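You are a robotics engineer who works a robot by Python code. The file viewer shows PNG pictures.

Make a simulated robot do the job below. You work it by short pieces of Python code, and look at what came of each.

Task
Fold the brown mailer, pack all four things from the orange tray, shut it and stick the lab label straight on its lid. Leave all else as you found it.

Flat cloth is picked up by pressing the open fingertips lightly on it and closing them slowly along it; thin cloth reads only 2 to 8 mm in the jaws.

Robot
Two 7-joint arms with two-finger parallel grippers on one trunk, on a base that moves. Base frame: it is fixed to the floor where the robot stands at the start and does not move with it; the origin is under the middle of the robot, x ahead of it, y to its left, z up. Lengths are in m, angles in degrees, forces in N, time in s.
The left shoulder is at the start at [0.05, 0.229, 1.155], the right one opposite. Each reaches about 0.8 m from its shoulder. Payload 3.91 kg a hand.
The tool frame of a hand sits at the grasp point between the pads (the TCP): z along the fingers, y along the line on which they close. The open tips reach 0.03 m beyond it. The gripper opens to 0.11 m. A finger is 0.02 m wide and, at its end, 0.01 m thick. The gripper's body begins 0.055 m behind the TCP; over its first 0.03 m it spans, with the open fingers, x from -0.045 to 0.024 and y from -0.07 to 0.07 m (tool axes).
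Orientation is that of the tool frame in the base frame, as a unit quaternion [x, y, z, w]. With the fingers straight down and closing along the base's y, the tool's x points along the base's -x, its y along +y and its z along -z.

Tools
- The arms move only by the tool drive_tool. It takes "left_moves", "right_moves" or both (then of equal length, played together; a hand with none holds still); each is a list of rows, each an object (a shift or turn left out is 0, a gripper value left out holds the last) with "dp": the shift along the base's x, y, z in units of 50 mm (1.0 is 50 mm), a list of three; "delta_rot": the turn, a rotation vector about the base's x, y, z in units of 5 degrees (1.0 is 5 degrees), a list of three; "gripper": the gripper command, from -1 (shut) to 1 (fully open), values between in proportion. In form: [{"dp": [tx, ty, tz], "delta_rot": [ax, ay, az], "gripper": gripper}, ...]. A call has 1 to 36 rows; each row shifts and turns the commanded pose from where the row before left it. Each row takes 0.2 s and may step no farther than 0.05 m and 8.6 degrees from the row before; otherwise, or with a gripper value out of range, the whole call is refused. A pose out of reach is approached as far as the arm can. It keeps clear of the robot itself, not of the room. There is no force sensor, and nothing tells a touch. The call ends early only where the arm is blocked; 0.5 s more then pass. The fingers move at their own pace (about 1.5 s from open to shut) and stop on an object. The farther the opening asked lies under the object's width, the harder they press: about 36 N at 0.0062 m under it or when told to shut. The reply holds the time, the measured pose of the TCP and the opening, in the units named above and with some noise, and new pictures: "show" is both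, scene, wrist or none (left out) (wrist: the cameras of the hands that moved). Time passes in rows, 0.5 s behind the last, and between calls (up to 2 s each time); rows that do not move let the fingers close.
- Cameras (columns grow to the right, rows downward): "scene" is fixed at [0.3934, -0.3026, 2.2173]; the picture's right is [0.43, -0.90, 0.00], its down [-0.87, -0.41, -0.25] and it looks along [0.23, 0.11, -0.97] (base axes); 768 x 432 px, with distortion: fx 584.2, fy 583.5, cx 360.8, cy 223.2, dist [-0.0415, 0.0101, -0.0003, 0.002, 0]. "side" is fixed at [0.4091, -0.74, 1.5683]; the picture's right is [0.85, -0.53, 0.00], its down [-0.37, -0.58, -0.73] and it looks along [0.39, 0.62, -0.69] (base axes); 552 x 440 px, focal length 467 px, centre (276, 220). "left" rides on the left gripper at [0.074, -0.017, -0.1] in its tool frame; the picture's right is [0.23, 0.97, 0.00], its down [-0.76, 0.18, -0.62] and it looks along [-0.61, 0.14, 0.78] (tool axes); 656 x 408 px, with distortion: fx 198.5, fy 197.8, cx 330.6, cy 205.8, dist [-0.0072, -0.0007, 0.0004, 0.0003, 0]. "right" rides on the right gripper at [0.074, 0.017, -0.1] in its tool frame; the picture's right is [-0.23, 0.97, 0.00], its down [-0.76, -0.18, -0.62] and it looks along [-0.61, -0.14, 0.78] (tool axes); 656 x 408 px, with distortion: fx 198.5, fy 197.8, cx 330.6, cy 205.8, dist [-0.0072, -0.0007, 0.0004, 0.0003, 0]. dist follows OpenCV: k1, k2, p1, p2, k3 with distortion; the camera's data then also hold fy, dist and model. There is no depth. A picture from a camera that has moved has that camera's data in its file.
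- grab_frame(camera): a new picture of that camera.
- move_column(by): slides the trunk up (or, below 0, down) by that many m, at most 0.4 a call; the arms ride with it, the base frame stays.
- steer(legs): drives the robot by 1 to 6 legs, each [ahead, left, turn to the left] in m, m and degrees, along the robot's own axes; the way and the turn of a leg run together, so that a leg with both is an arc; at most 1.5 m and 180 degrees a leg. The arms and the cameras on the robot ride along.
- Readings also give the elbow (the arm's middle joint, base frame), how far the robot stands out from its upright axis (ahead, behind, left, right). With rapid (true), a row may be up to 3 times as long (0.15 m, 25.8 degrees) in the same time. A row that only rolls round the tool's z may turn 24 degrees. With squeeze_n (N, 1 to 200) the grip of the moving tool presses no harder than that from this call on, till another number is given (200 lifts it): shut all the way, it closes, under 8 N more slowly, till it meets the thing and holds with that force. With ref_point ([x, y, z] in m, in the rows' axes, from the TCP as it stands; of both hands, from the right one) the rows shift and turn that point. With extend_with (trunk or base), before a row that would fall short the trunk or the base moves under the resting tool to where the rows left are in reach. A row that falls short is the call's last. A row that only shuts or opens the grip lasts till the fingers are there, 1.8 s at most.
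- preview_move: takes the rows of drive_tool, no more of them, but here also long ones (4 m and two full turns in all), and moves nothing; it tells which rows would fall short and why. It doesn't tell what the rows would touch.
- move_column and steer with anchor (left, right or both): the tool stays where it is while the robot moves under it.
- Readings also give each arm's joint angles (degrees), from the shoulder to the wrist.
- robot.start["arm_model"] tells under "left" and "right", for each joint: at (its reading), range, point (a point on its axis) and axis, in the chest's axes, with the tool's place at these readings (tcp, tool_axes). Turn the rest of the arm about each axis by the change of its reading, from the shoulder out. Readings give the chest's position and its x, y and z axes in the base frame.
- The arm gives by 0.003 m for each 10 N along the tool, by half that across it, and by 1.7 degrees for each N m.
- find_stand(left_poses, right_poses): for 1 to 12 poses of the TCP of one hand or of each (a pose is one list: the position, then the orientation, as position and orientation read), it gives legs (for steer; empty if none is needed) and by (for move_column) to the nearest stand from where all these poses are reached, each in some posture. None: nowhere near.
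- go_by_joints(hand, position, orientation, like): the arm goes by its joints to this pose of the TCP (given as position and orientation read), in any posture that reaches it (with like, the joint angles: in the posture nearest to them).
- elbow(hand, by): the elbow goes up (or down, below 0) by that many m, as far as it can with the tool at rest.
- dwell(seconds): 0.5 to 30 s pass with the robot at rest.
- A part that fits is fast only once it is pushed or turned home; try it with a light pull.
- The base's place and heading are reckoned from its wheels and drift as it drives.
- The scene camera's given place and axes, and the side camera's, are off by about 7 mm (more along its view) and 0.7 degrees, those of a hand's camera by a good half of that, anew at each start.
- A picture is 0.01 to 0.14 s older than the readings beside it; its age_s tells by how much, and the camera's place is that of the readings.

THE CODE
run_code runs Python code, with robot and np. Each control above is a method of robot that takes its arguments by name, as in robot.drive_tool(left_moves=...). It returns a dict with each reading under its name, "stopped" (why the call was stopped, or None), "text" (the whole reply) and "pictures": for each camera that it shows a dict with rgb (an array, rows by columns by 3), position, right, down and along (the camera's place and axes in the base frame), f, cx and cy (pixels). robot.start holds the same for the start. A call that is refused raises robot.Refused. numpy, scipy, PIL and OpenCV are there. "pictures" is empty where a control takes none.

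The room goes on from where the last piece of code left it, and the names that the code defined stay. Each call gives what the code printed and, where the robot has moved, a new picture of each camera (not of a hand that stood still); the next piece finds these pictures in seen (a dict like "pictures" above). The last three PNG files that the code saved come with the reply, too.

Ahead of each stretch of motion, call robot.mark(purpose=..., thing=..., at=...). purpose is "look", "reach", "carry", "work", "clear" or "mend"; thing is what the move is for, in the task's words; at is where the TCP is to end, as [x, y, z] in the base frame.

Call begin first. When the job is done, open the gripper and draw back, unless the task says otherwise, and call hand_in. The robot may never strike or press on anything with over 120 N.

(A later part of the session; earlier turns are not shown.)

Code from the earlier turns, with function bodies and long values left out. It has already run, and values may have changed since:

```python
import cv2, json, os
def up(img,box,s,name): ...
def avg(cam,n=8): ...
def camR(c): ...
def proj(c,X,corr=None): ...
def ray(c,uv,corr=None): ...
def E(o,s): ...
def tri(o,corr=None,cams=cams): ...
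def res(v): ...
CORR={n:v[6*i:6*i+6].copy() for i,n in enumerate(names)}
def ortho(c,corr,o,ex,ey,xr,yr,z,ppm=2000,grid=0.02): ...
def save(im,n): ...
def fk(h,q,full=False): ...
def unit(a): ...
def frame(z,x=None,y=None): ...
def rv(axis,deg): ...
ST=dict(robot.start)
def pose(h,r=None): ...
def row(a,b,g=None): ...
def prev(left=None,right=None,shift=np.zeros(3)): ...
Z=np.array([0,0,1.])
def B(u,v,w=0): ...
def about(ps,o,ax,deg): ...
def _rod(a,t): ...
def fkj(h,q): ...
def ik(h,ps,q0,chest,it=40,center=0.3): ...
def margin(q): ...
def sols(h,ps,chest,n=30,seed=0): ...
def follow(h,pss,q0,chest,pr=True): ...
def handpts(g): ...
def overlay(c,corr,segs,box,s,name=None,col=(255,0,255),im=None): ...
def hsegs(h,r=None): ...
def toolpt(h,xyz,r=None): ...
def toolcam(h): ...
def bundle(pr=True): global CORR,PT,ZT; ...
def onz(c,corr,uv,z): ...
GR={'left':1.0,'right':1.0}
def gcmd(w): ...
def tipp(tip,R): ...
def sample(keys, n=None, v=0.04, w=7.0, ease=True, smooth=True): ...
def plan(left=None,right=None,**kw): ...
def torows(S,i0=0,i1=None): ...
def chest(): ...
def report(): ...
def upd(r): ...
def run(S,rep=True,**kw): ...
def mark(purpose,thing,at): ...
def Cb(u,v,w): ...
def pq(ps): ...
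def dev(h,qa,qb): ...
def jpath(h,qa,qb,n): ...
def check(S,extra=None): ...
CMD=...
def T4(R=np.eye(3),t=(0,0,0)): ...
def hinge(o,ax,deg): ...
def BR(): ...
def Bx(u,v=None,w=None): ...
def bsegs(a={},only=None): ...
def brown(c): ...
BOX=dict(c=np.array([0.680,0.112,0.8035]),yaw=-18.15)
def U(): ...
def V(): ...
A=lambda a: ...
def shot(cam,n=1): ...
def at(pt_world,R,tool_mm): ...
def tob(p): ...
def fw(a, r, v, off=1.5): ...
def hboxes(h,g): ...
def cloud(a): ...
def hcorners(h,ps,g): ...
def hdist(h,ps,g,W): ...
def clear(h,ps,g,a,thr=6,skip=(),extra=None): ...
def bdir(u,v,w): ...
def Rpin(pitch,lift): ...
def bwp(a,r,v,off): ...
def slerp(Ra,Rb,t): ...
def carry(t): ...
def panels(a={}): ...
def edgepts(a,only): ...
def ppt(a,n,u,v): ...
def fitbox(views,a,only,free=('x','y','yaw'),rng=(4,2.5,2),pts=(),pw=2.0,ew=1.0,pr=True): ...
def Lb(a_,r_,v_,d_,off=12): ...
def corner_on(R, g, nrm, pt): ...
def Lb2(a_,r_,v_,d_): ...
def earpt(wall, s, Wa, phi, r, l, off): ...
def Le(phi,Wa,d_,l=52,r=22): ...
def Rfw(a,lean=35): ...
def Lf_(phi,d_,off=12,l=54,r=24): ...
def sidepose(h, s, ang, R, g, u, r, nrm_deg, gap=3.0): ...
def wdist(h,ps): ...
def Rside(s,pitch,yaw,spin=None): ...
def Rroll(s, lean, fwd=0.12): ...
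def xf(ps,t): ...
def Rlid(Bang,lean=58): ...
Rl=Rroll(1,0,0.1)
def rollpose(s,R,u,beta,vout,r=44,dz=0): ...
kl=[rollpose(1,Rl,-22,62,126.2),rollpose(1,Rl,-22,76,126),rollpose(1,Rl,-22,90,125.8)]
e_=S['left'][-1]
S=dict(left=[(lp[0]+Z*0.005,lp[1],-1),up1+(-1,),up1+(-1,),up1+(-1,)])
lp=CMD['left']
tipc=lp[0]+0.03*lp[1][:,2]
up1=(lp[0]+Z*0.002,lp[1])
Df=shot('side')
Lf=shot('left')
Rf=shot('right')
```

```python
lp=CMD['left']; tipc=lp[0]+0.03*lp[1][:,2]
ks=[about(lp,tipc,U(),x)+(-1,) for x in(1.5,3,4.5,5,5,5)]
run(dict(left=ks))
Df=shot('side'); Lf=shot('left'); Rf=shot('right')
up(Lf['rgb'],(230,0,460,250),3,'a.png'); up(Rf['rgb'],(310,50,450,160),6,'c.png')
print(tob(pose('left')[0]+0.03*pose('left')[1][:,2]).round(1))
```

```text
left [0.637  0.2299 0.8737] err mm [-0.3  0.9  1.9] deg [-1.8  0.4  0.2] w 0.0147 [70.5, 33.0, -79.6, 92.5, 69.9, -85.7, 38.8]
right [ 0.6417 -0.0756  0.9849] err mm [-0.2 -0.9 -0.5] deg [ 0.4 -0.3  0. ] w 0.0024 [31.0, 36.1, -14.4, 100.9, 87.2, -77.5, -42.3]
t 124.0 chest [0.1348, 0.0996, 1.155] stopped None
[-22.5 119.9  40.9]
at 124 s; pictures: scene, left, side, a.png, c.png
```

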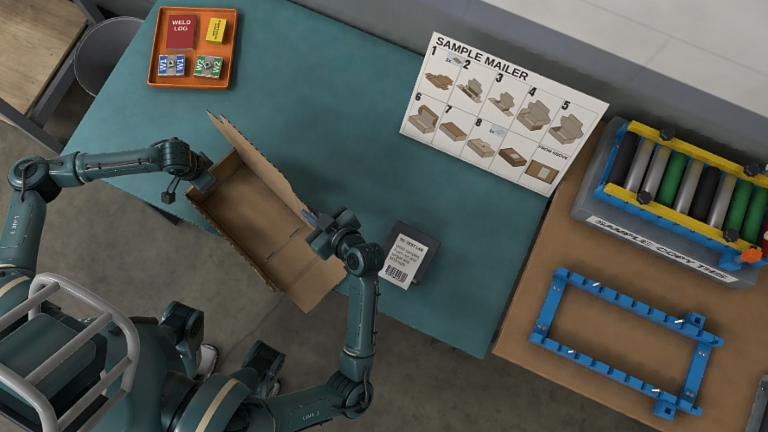

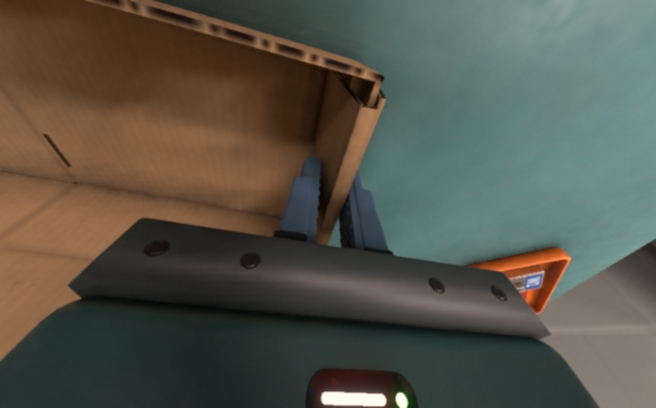

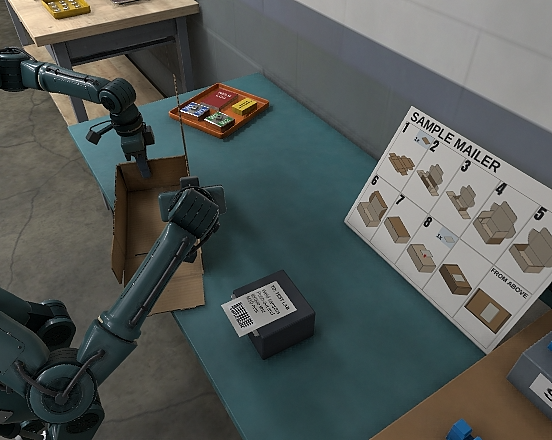

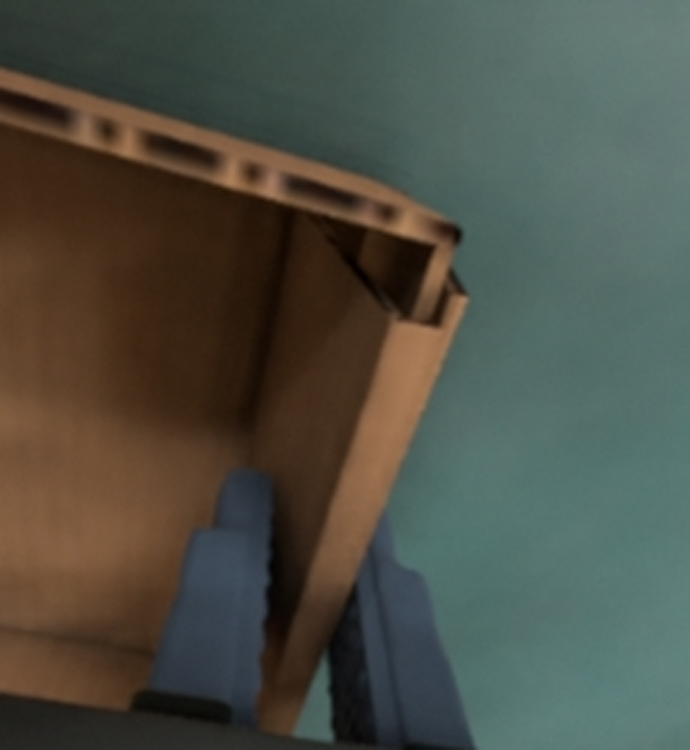

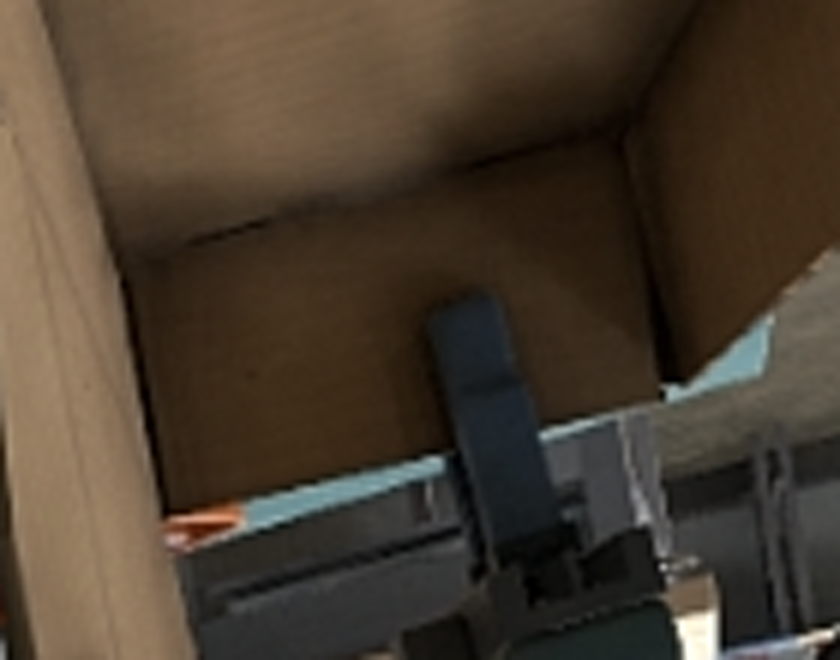

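```python
Sf=shot('scene')
def bright(c,box,s,name=None,gain=2.0):
    x0,y0,x1,y1=box; im=np.clip(255*(c['rgb'][y0:y1,x0:x1]/255.)**0.7*gain/1.4,0,255).astype(np.uint8)
    im=cv2.resize(im,None,fx=s,fy=s,interpolation=cv2.INTER_CUBIC)
    if name: save(im,name)
    return im
box=(290,50,420,190); im=bright(Lf,box,8)
for v_,col in((105,(0,255,0)),(110,(255,255,0)),(115,(255,0,255))):
    overlay(Lf,CORR['left'],[(Bx(-75,v_,0),Bx(40,v_,0))],box,8,col=col,im=im)
overlay(Lf,CORR['left'],[(Bx(-78,114.5,77),Bx(0,114.5,77)),(Bx(-81,125.5,77),Bx(0,125.5,77))],box,8,col=(0,255,255),im=im); save(im,'a.png')
box=(320,60,450,150); im=bright(Rf,box,9)
for v_,col in((105,(0,255,0)),(115,(255,0,255))):
    overlay(Rf,CORR['right'],[(Bx(-81,v_,0),Bx(-60,v_,0)),(Bx(-20,v_,0),Bx(20,v_,0)),(Bx(62,v_,0),Bx(81,v_,0))],box,9,col=col,im=im)
save(im,'b.png')
overlay(Lf,CORR['left'],bsegs(dict(F=86,B=90),['base','slotR1','slotR-1','B','F']),(0,0,330,260),3,'c.png')
```

```text
at 124 s; pictures: a.png, b.png, c.png
```

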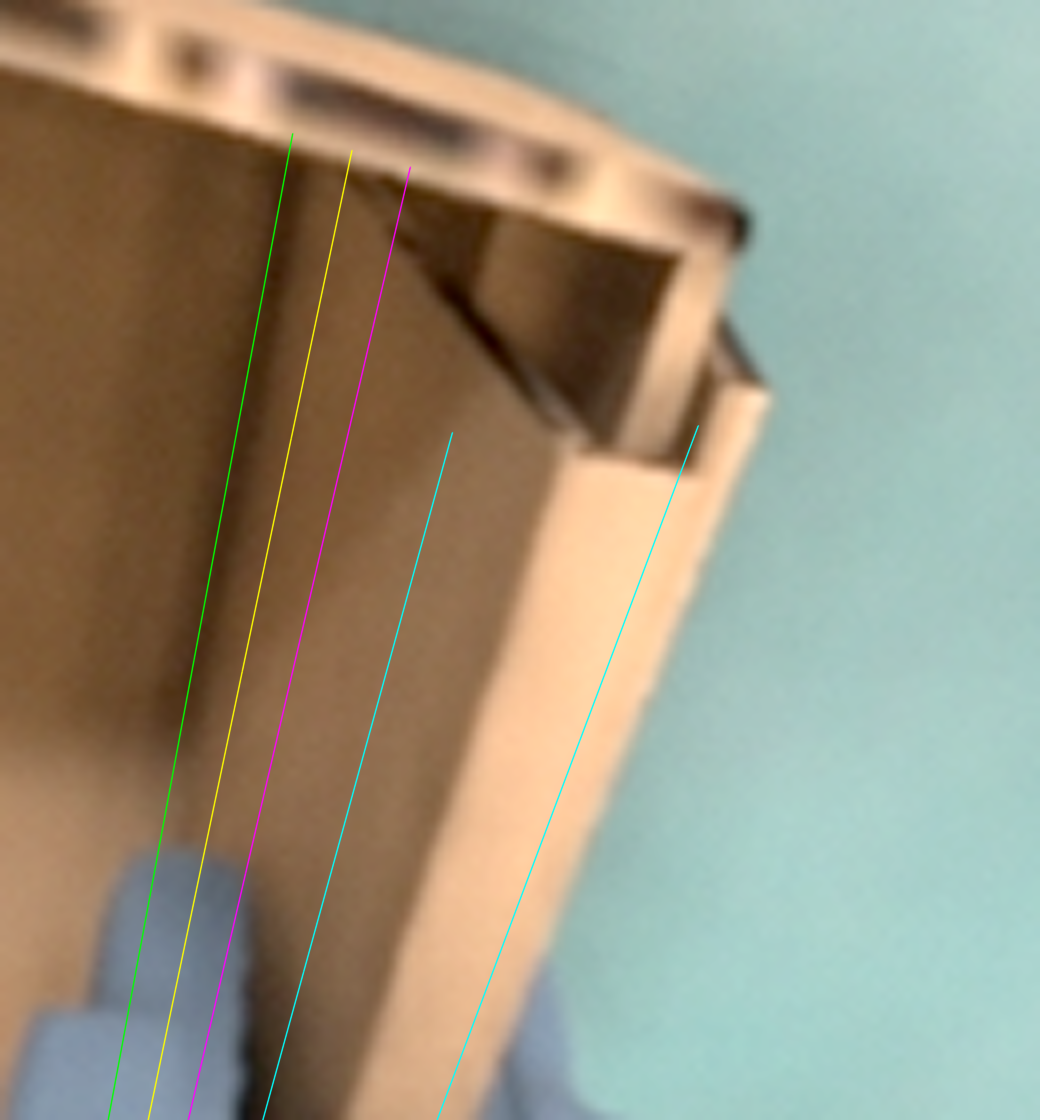

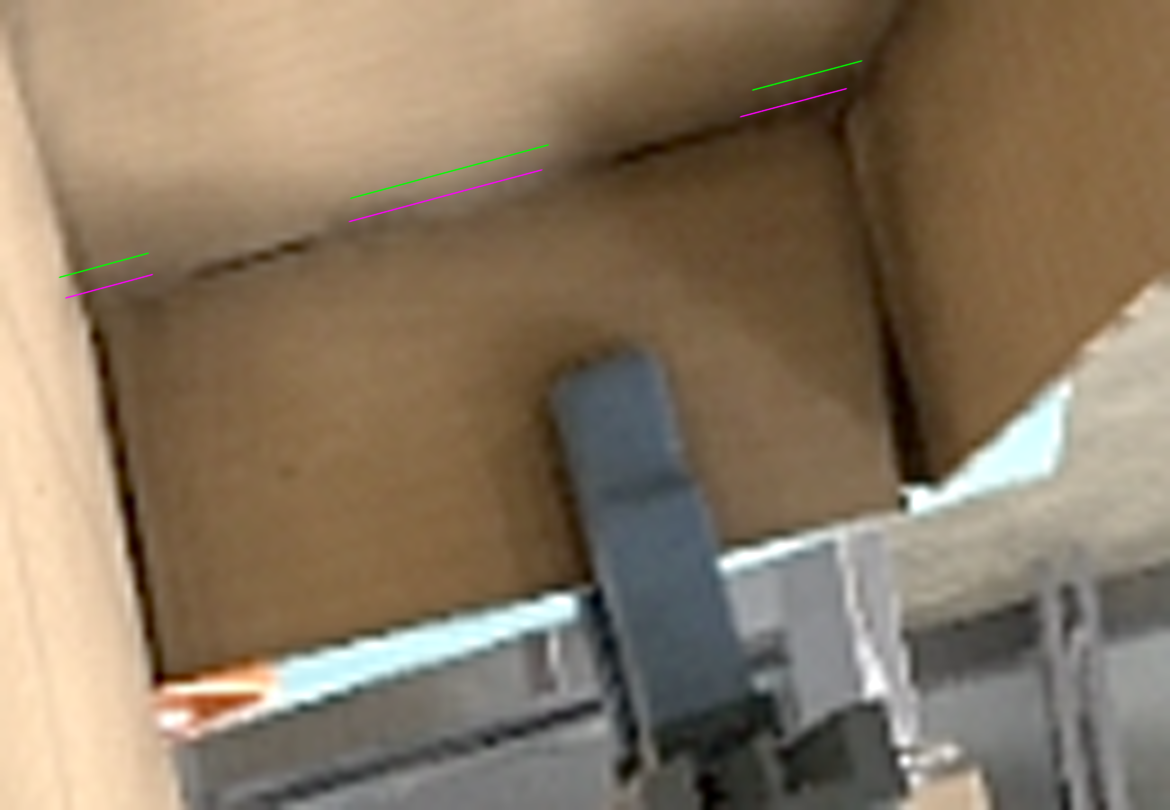

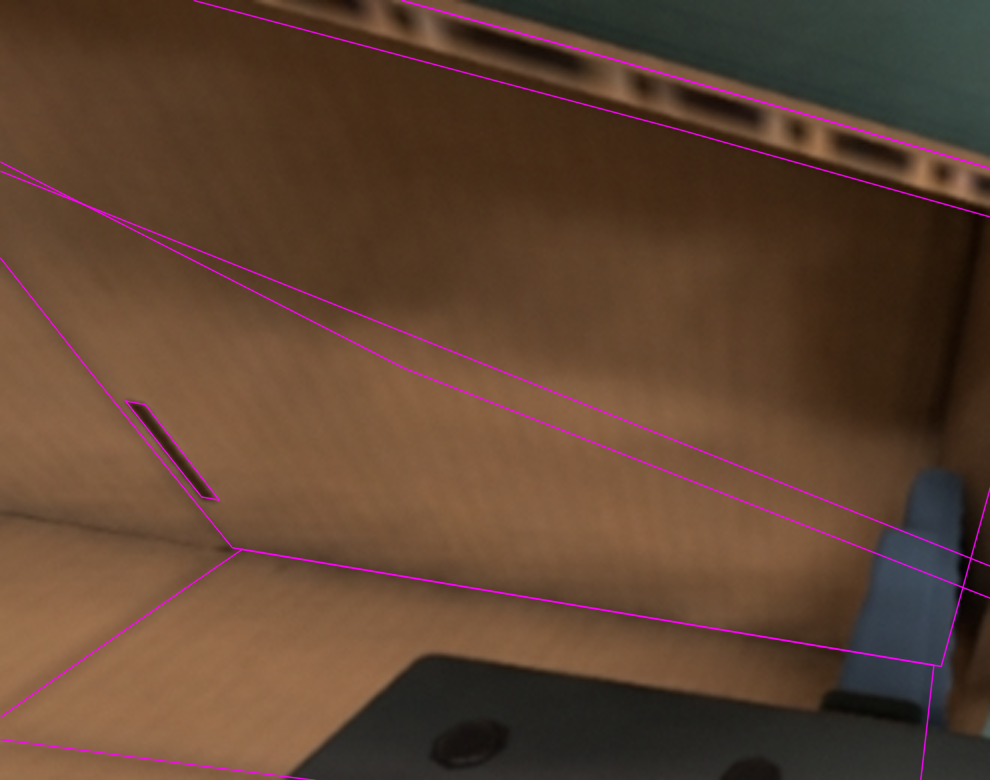

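```python
def padpose(s,R,u,pv,pz,vout):
    g=(vout-pv)/1000; k=-s if R[:,1]@V()>0 else s
    return at(Bx(u,s*pv,pz),R,(0,k*g*500,30))+(gcmd(g),)
Rl=Rroll(1,0,0.1); GR['left']=gcmd(0.0147)
kl=[padpose(1,Rl,-20,100,40,133),padpose(1,Rl,-12,88,28,133),padpose(1,Rl,-6,89,15,133),padpose(1,Rl,-6,99,10.5,132),padpose(1,Rl,-6,108,11,131.5),padpose(1,Rl,-6,118,13,131)]
S=plan(left=kl,v=0.006,w=3)
mark('work','press the left tabs into their slots',kl[-1][0]); run(S)
e_=CMD['left']; print(tob(pose('left')[0]+0.03*pose('left')[1][:,2]).round(1))
Lf=shot('left'); Rf=shot('right')
bright(Lf,(250,0,460,250),3.5,'a.png',1.6); bright(Rf,(320,60,450,150),6,'b.png',1.6)
```

```text
left [0.6513 0.2272 0.8472] err mm [-2.9 -1.5  1.3] deg [-0.8 -0.1 -0.7] w 0.0146 [68.2, 30.7, -79.9, 86.2, 68.8, -82.0, 34.3]
right [ 0.6399 -0.0733  0.985 ] err mm [-2.   1.4 -0.4] deg [ 0.1 -0.2  0.1] w 0.0024 [31.2, 36.0, -14.6, 100.9, 87.0, -77.6, -42.0]
t 126.7 chest [0.1347, 0.0996, 1.155] stopped None
[ -8.1 121.7  14.4]
at 127 s; pictures: scene, left, side, a.png, b.png
```

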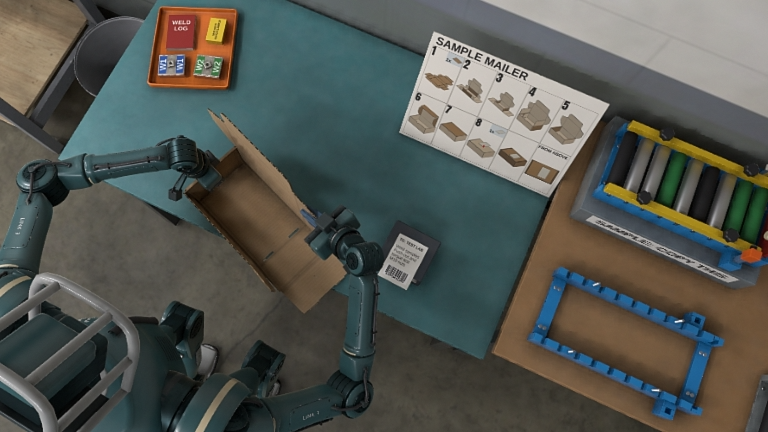

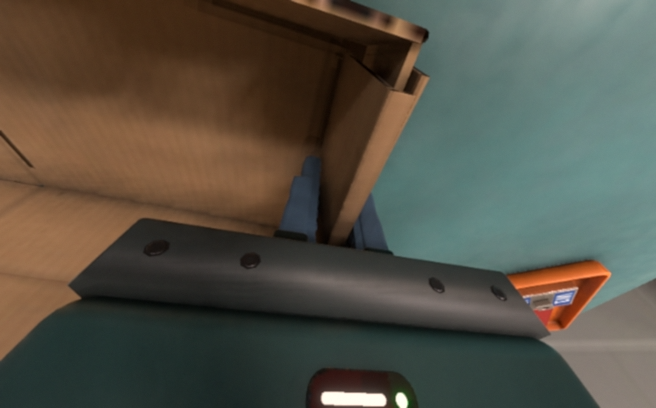

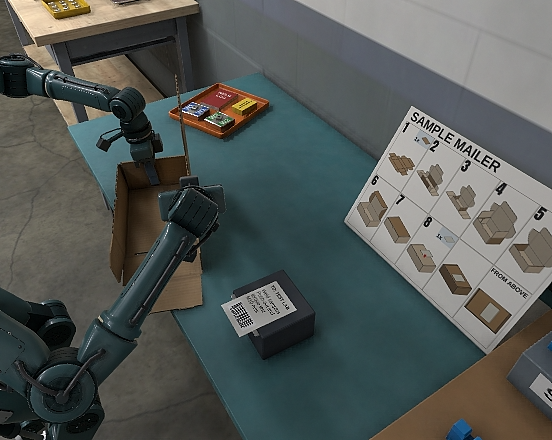

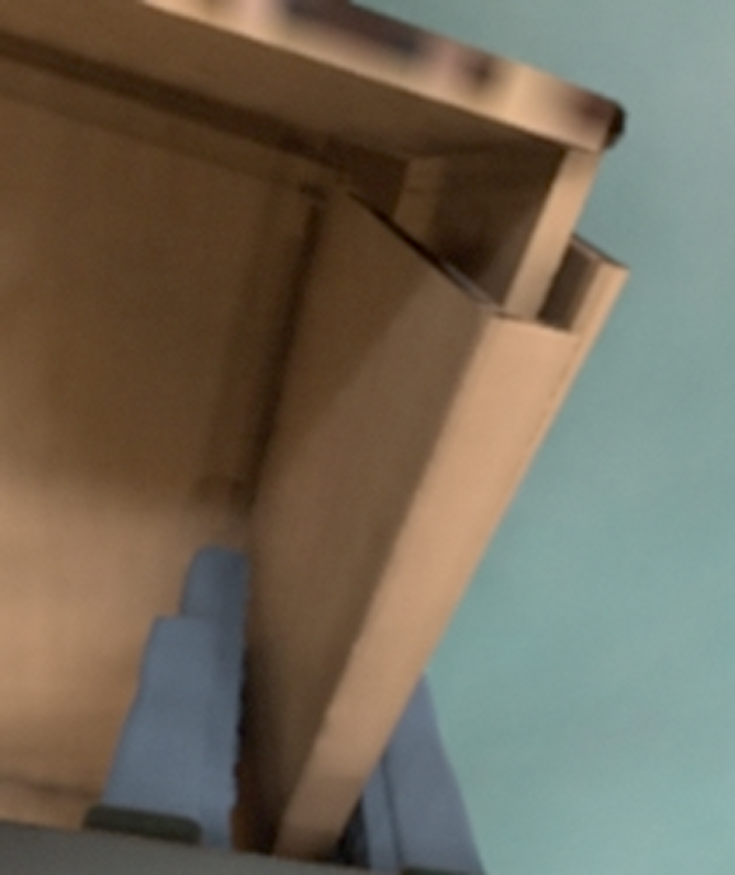

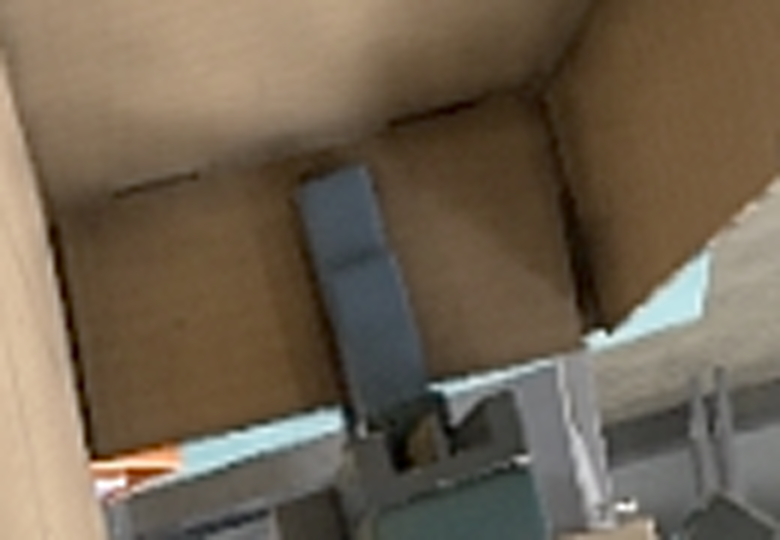

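```python
e_=CMD['left']
run(dict(left=[(e_[0]+Z*0.001,e_[1],-1)]*4))
print(tob(pose('left')[0]+0.03*pose('left')[1][:,2]).round(1))
Lf=shot('left'); Rf=shot('right')
bright(Lf,(250,0,460,250),3.5,'a.png',1.6); bright(Rf,(320,60,450,150),6,'b.png',1.6)
```

```text
left [0.6522 0.2288 0.8466] err mm [-2.   0.1 -0.3] deg [-0.3 -0.2 -0.6] w 0.009 [68.4, 30.7, -80.1, 86.4, 68.2, -82.4, 34.9]
right [ 0.6416 -0.0753  0.9853] err mm [-0.3 -0.6 -0.1] deg [ 0.2 -0.1  0. ] w 0.0024 [31.2, 36.1, -14.5, 100.9, 87.1, -77.6, -42.1]
t 127.7 chest [0.1348, 0.0996, 1.155] stopped None
[ -7.8 123.8  13.8]
at 128 s; pictures: scene, left, side, a.png, b.png
```

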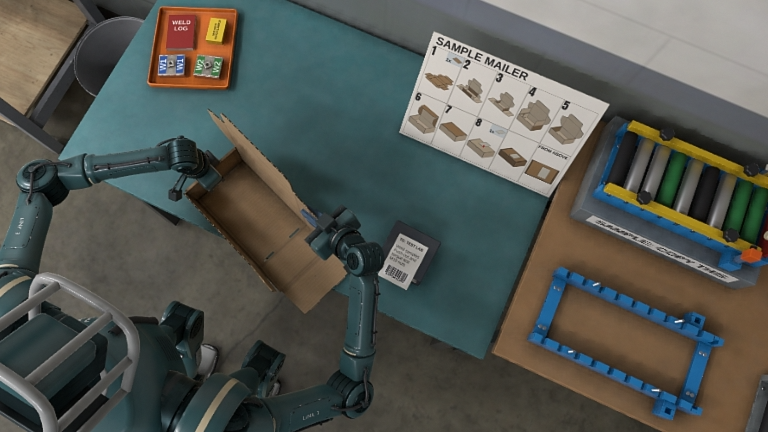

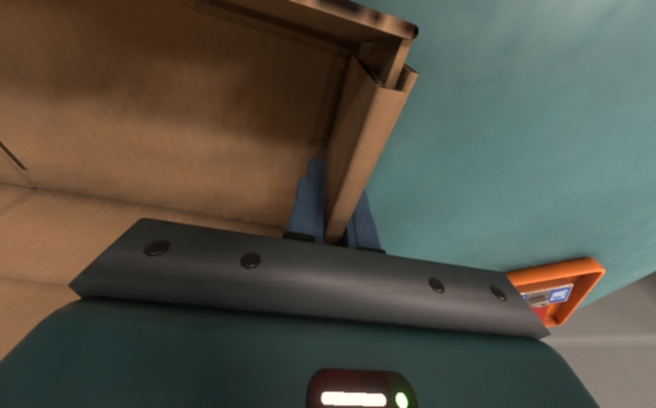

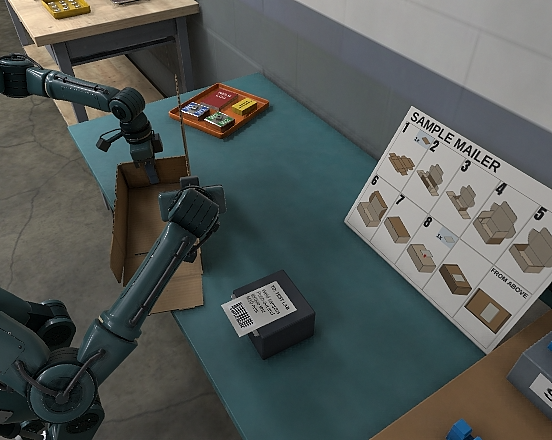

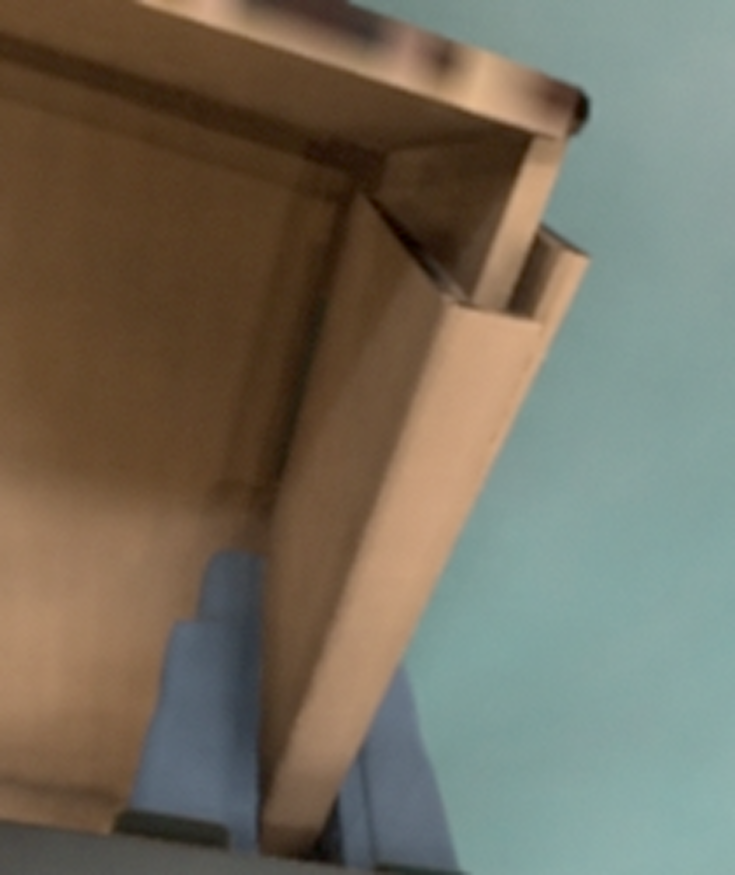

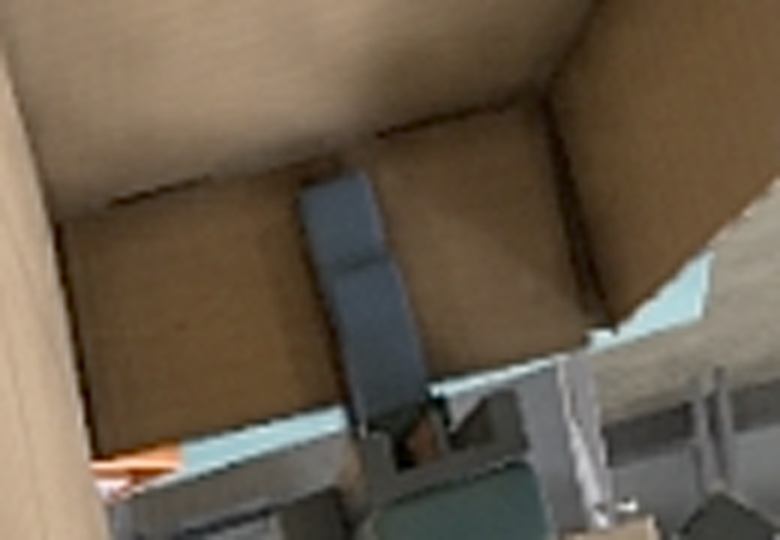

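```python
print([l for l in ST['text'].split('\n') if not l.startswith(('left','right','chest','stands','trunk','robot'))])
Lpre_=Lf
e_=CMD['left']
run(dict(left=[(e_[0],e_[1],-1)]+[(e_[0]-Z*0.003*k,e_[1],-1) for k in(1,2,3,4,4)]),squeeze_n=12)
print([l for l in ST['text'].split('\n') if not l.startswith(('left','right','chest','stands','trunk','robot'))])
print(tob(pose('left')[0]+0.03*pose('left')[1][:,2]).round(1))
Lf=shot('left'); Rf=shot('right')
bright(Lf,(250,0,460,250),3.5,'a.png',1.6); bright(Rf,(320,60,450,150),6,'b.png',1.6)
```

```text
['time_s: 127.7']
left [0.6534 0.2275 0.8445] err mm [-0.8 -1.2  9.6] deg [-0.5 -0.7 -0.4] w 0.0094 [68.4, 30.5, -81.1, 85.8, 68.2, -80.9, 34.8]
right [ 0.6393 -0.0743  0.9855] err mm [-2.6  0.4  0.1] deg [-0.  -0.3 -0. ] w 0.0024 [30.9, 36.1, -14.6, 100.9, 86.7, -77.3, -42.4]
t 129.2 chest [0.135, 0.1003, 1.1567] stopped None
['time_s: 129.2']
[ -5.9 123.   11.7]
at 129 s; pictures: scene, side, a.png, b.png
```

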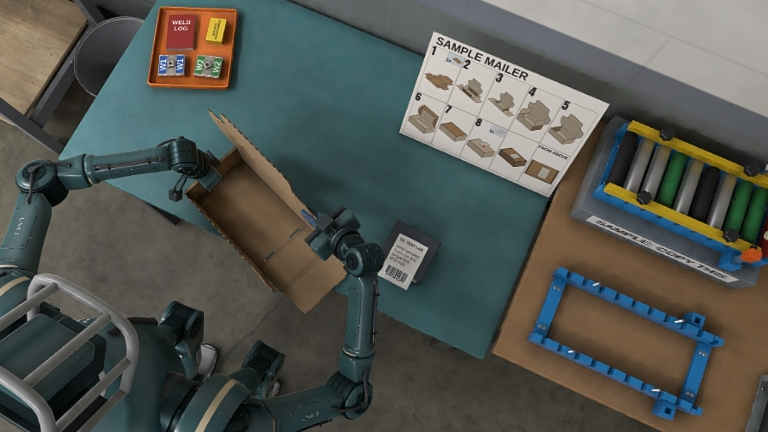

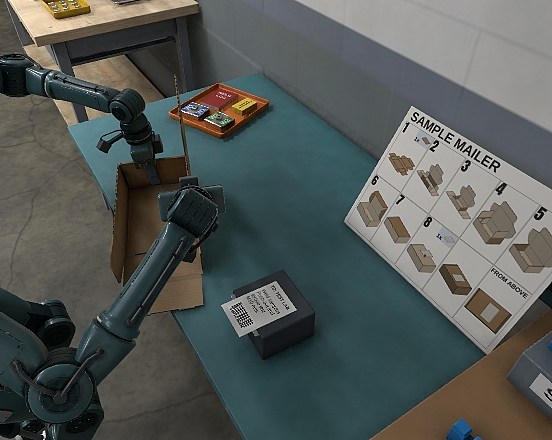

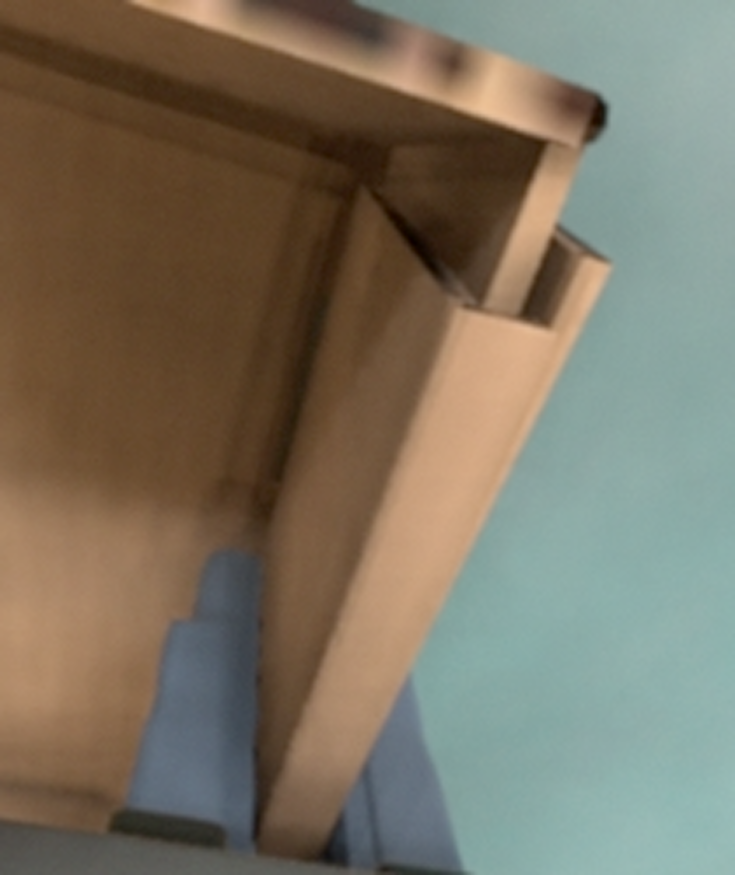

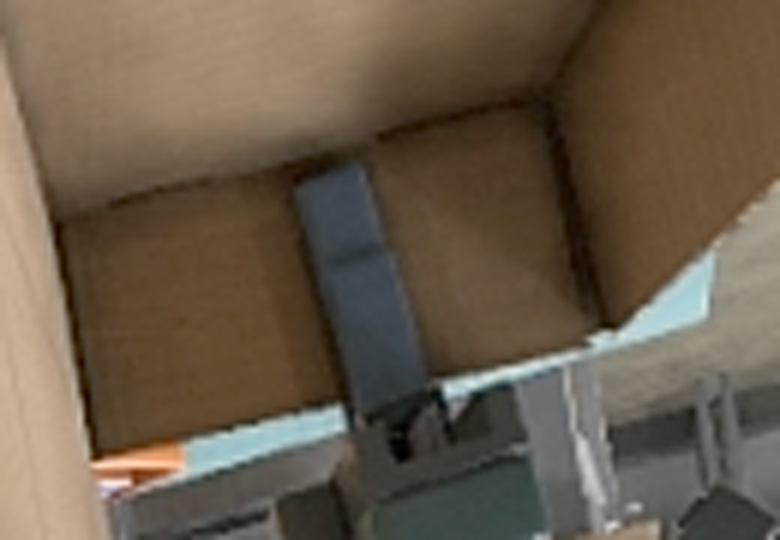

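```python
e_=CMD['left']
run(dict(left=[(e_[0]+Z*0.005,e_[1],-1),(e_[0]+Z*0.009,e_[1],gcmd(0.016)),(e_[0]+Z*0.011,e_[1],gcmd(0.026)),(e_[0]+Z*0.014,e_[1],gcmd(0.03))]),squeeze_n=200)
Lf=shot('left'); Rf=shot('right')
bright(Lf,(250,0,460,250),3.5,'a.png',1.6); bright(Rf,(320,60,450,150),6,'b.png',1.6)
```

```text
left [0.654  0.2276 0.8488] err mm [-0.2 -1.1 -0.1] deg [-0.   0.1 -0. ] w 0.0302 [68.9, 30.5, -80.8, 85.8, 68.9, -82.2, 35.1]
right [ 0.6395 -0.0745  0.9865] err mm [-2.4  0.2  1.1] deg [ 0.  -0.2  0. ] w 0.0024 [31.0, 36.2, -14.5, 100.9, 86.9, -77.5, -42.3]
t 130.3 chest [0.1356, 0.1003, 1.1577] stopped None
at 130 s; pictures: scene, left, side, a.png, b.png
```

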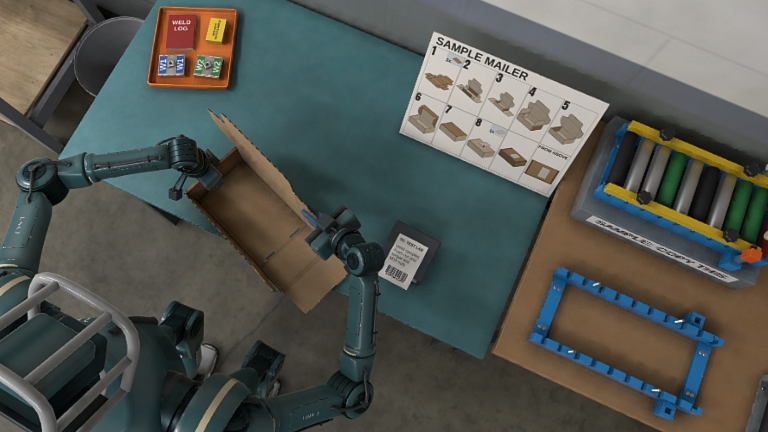

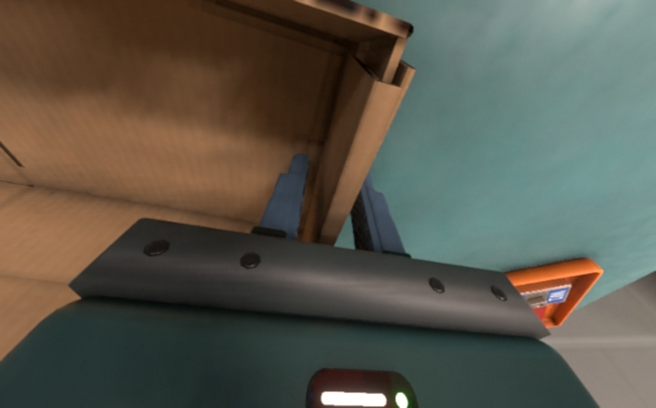

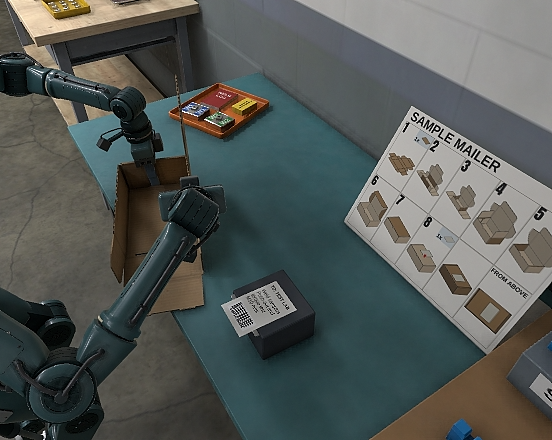

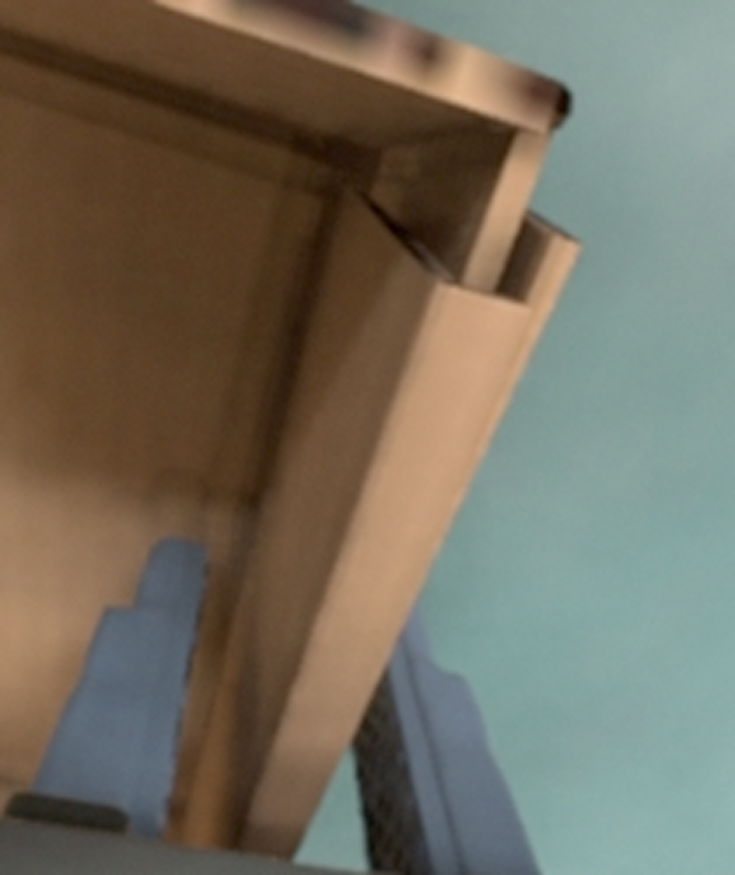

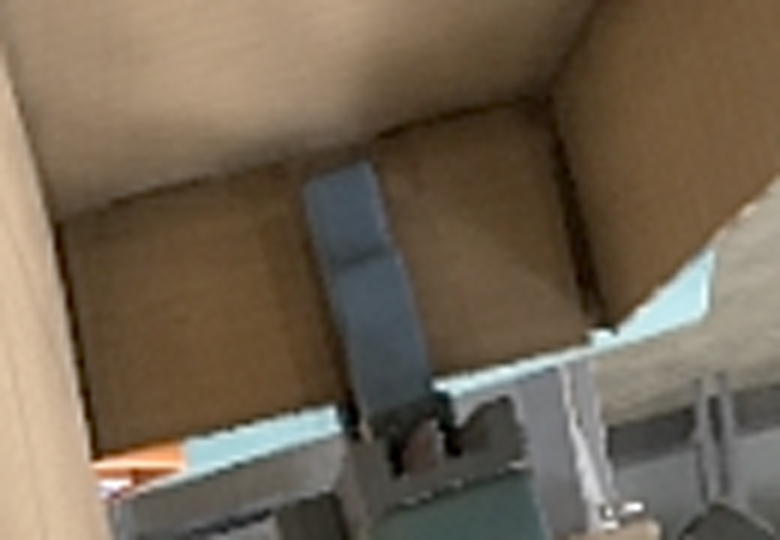

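```python
import inspect
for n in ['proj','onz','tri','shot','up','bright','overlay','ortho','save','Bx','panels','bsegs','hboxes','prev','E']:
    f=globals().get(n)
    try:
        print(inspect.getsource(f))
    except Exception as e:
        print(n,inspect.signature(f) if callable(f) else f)
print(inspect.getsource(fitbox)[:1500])
print(BOX); report(); print(CORR.keys())
```

```text
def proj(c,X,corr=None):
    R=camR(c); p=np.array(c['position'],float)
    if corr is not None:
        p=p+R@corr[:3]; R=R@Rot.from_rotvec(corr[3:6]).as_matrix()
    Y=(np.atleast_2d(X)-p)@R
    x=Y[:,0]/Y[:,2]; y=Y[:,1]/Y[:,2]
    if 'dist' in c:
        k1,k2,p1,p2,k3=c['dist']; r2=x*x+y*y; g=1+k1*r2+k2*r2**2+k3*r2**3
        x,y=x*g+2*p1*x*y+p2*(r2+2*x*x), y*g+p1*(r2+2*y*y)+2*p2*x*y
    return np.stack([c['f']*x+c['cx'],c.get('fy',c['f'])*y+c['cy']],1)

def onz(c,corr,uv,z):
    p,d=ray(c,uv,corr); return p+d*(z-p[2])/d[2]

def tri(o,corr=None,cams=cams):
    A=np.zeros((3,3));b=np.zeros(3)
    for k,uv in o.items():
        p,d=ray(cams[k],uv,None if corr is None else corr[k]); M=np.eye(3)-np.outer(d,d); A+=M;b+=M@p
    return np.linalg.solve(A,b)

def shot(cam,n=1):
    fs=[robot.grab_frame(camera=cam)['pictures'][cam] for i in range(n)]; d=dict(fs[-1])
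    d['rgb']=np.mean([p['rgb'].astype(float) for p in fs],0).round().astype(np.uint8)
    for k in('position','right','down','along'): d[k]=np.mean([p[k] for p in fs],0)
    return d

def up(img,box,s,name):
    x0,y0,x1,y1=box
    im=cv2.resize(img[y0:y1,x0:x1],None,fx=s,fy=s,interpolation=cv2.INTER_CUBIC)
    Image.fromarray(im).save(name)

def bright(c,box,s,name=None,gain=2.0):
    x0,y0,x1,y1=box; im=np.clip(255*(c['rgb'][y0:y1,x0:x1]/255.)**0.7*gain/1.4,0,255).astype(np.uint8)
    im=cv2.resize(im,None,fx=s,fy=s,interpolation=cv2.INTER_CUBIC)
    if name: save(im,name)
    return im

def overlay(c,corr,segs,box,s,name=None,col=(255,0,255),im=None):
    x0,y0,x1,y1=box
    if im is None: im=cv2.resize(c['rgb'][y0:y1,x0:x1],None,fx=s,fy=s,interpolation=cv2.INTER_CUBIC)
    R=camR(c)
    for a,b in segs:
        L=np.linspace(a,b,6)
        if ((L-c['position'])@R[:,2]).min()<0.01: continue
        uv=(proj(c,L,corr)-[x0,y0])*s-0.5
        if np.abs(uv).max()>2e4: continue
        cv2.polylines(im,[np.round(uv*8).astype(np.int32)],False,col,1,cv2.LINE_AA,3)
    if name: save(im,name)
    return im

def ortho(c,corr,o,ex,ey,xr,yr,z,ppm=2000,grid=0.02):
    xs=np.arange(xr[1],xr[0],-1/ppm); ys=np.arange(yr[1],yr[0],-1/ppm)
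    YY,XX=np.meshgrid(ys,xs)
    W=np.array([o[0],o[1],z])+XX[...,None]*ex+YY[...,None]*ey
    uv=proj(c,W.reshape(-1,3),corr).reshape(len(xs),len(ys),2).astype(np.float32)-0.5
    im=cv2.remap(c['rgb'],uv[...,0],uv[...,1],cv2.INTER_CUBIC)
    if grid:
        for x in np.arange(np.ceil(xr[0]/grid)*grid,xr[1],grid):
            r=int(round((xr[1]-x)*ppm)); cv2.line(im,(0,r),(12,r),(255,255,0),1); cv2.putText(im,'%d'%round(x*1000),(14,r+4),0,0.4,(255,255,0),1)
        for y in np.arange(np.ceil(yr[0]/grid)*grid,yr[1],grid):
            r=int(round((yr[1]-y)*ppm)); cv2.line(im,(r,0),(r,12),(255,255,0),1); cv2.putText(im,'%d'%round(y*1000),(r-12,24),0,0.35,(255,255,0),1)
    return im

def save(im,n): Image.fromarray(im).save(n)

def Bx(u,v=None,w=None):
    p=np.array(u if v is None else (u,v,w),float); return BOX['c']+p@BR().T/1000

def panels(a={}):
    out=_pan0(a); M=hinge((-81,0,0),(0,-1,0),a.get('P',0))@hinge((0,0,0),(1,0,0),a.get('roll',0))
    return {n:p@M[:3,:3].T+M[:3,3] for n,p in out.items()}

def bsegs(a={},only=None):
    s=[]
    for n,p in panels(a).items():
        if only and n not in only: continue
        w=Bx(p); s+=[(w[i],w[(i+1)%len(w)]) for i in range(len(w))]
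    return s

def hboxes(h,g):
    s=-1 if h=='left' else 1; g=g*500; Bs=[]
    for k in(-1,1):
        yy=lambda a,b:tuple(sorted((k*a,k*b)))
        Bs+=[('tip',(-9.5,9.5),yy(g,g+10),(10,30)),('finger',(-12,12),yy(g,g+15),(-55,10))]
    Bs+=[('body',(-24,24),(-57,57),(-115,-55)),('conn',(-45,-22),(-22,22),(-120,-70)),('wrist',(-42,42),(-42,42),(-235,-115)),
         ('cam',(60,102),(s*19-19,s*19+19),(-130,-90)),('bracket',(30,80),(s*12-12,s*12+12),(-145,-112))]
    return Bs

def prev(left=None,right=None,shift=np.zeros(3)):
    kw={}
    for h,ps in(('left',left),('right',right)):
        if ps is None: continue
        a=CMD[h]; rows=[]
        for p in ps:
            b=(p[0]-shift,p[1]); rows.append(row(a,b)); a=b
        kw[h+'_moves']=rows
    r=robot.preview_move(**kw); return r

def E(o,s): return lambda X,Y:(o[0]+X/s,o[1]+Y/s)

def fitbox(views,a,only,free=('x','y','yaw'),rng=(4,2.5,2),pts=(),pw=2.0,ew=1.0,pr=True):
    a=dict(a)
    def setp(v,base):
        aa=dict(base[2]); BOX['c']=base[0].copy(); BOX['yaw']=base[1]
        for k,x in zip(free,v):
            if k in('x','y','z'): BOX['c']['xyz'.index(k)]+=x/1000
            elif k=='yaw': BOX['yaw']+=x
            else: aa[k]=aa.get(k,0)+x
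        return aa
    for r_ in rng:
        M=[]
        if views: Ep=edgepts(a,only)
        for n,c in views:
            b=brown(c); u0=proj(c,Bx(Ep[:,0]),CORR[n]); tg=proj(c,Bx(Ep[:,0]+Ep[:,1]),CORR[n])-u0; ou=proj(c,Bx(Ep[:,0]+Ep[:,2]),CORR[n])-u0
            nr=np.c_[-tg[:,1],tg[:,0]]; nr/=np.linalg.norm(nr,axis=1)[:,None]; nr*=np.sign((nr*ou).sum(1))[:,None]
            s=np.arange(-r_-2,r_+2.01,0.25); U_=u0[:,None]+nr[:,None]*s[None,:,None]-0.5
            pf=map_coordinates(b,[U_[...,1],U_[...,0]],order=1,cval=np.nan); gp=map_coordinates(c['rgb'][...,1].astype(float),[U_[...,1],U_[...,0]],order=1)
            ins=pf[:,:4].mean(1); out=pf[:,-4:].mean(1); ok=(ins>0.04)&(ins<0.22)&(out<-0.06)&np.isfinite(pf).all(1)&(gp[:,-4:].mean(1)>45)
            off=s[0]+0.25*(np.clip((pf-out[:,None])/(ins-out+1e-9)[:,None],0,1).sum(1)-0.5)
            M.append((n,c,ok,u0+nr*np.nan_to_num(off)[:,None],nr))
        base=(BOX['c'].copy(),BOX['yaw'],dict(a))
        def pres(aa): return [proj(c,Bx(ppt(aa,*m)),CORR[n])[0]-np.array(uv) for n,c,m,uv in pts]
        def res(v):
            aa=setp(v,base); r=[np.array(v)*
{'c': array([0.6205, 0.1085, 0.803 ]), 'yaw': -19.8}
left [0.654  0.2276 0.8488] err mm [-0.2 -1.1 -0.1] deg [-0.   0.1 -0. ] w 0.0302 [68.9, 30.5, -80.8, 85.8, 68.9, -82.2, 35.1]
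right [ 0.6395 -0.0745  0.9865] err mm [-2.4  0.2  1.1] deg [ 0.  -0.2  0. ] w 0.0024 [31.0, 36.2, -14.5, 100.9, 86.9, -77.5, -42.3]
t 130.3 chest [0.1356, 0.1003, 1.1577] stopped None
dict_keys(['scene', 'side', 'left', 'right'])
at 130 s; pictures: none, as the robot has not moved
```

```python
cs=shot('scene'); cd=shot('side'); cl=shot('left'); cr=shot('right')
from PIL import Image
def grid(ims,name,cols=2):
    ims=[Image.fromarray(i) if isinstance(i,np.ndarray) else i for i in ims]
    w=max(i.width for i in ims); h=max(i.height for i in ims); rows=(len(ims)+cols-1)//cols
    G=Image.new('RGB',(w*cols,h*rows))
    for k,i in enumerate(ims): G.paste(i,((k%cols)*w,(k//cols)*h))
    G.save(name)
grid([cs['rgb'],cd['rgb'],cl['rgb'],cr['rgb']],'all.png')
```

```text
at 130 s; pictures: all.png
```

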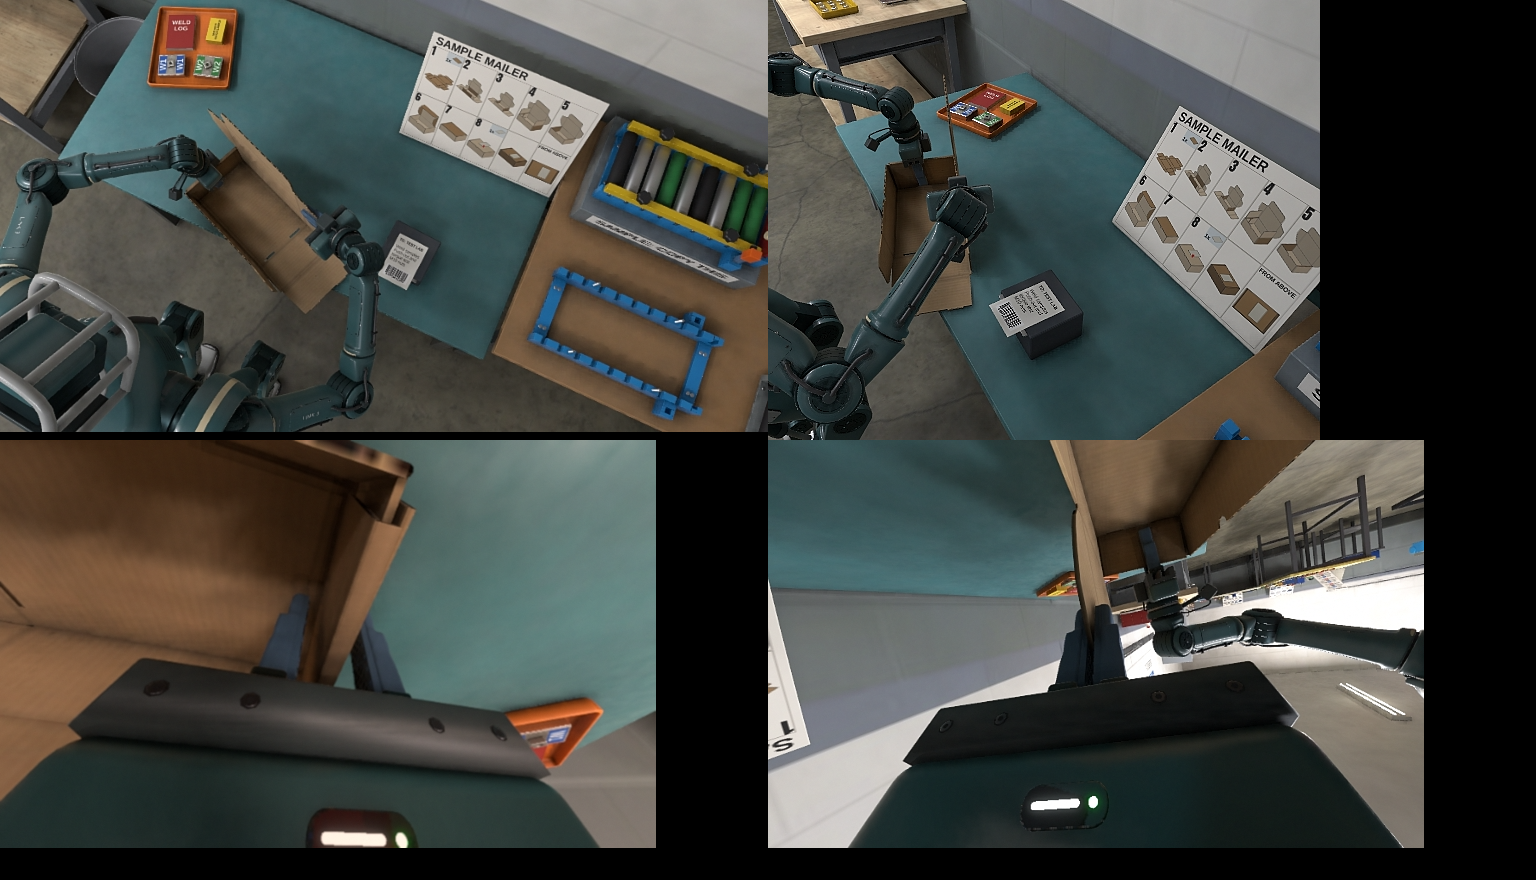

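```python
cs=shot('scene',4); cd=shot('side',4); cl=shot('left',4); cr=shot('right',4)
A=dict(F=86,B=90,lid=0,tuck=0,eFL=90,eBL=90,sL=90,tL=90,iL=90,eFR=0,eBR=0)
im1=overlay(cs,CORR['scene'],bsegs(A),(170,95,370,325),4,im=bright(cs,(170,95,370,325),4,gain=1.7))
im2=overlay(cd,CORR['side'],bsegs(A),(90,60,240,330),3.4,im=bright(cd,(90,60,240,330),3.4,gain=1.7))
grid([im1,im2],'a.png')
bright(cl,(130,0,450,260),4,'b.png',gain=2.0)
```

```text
at 130 s; pictures: a.png, b.png
```

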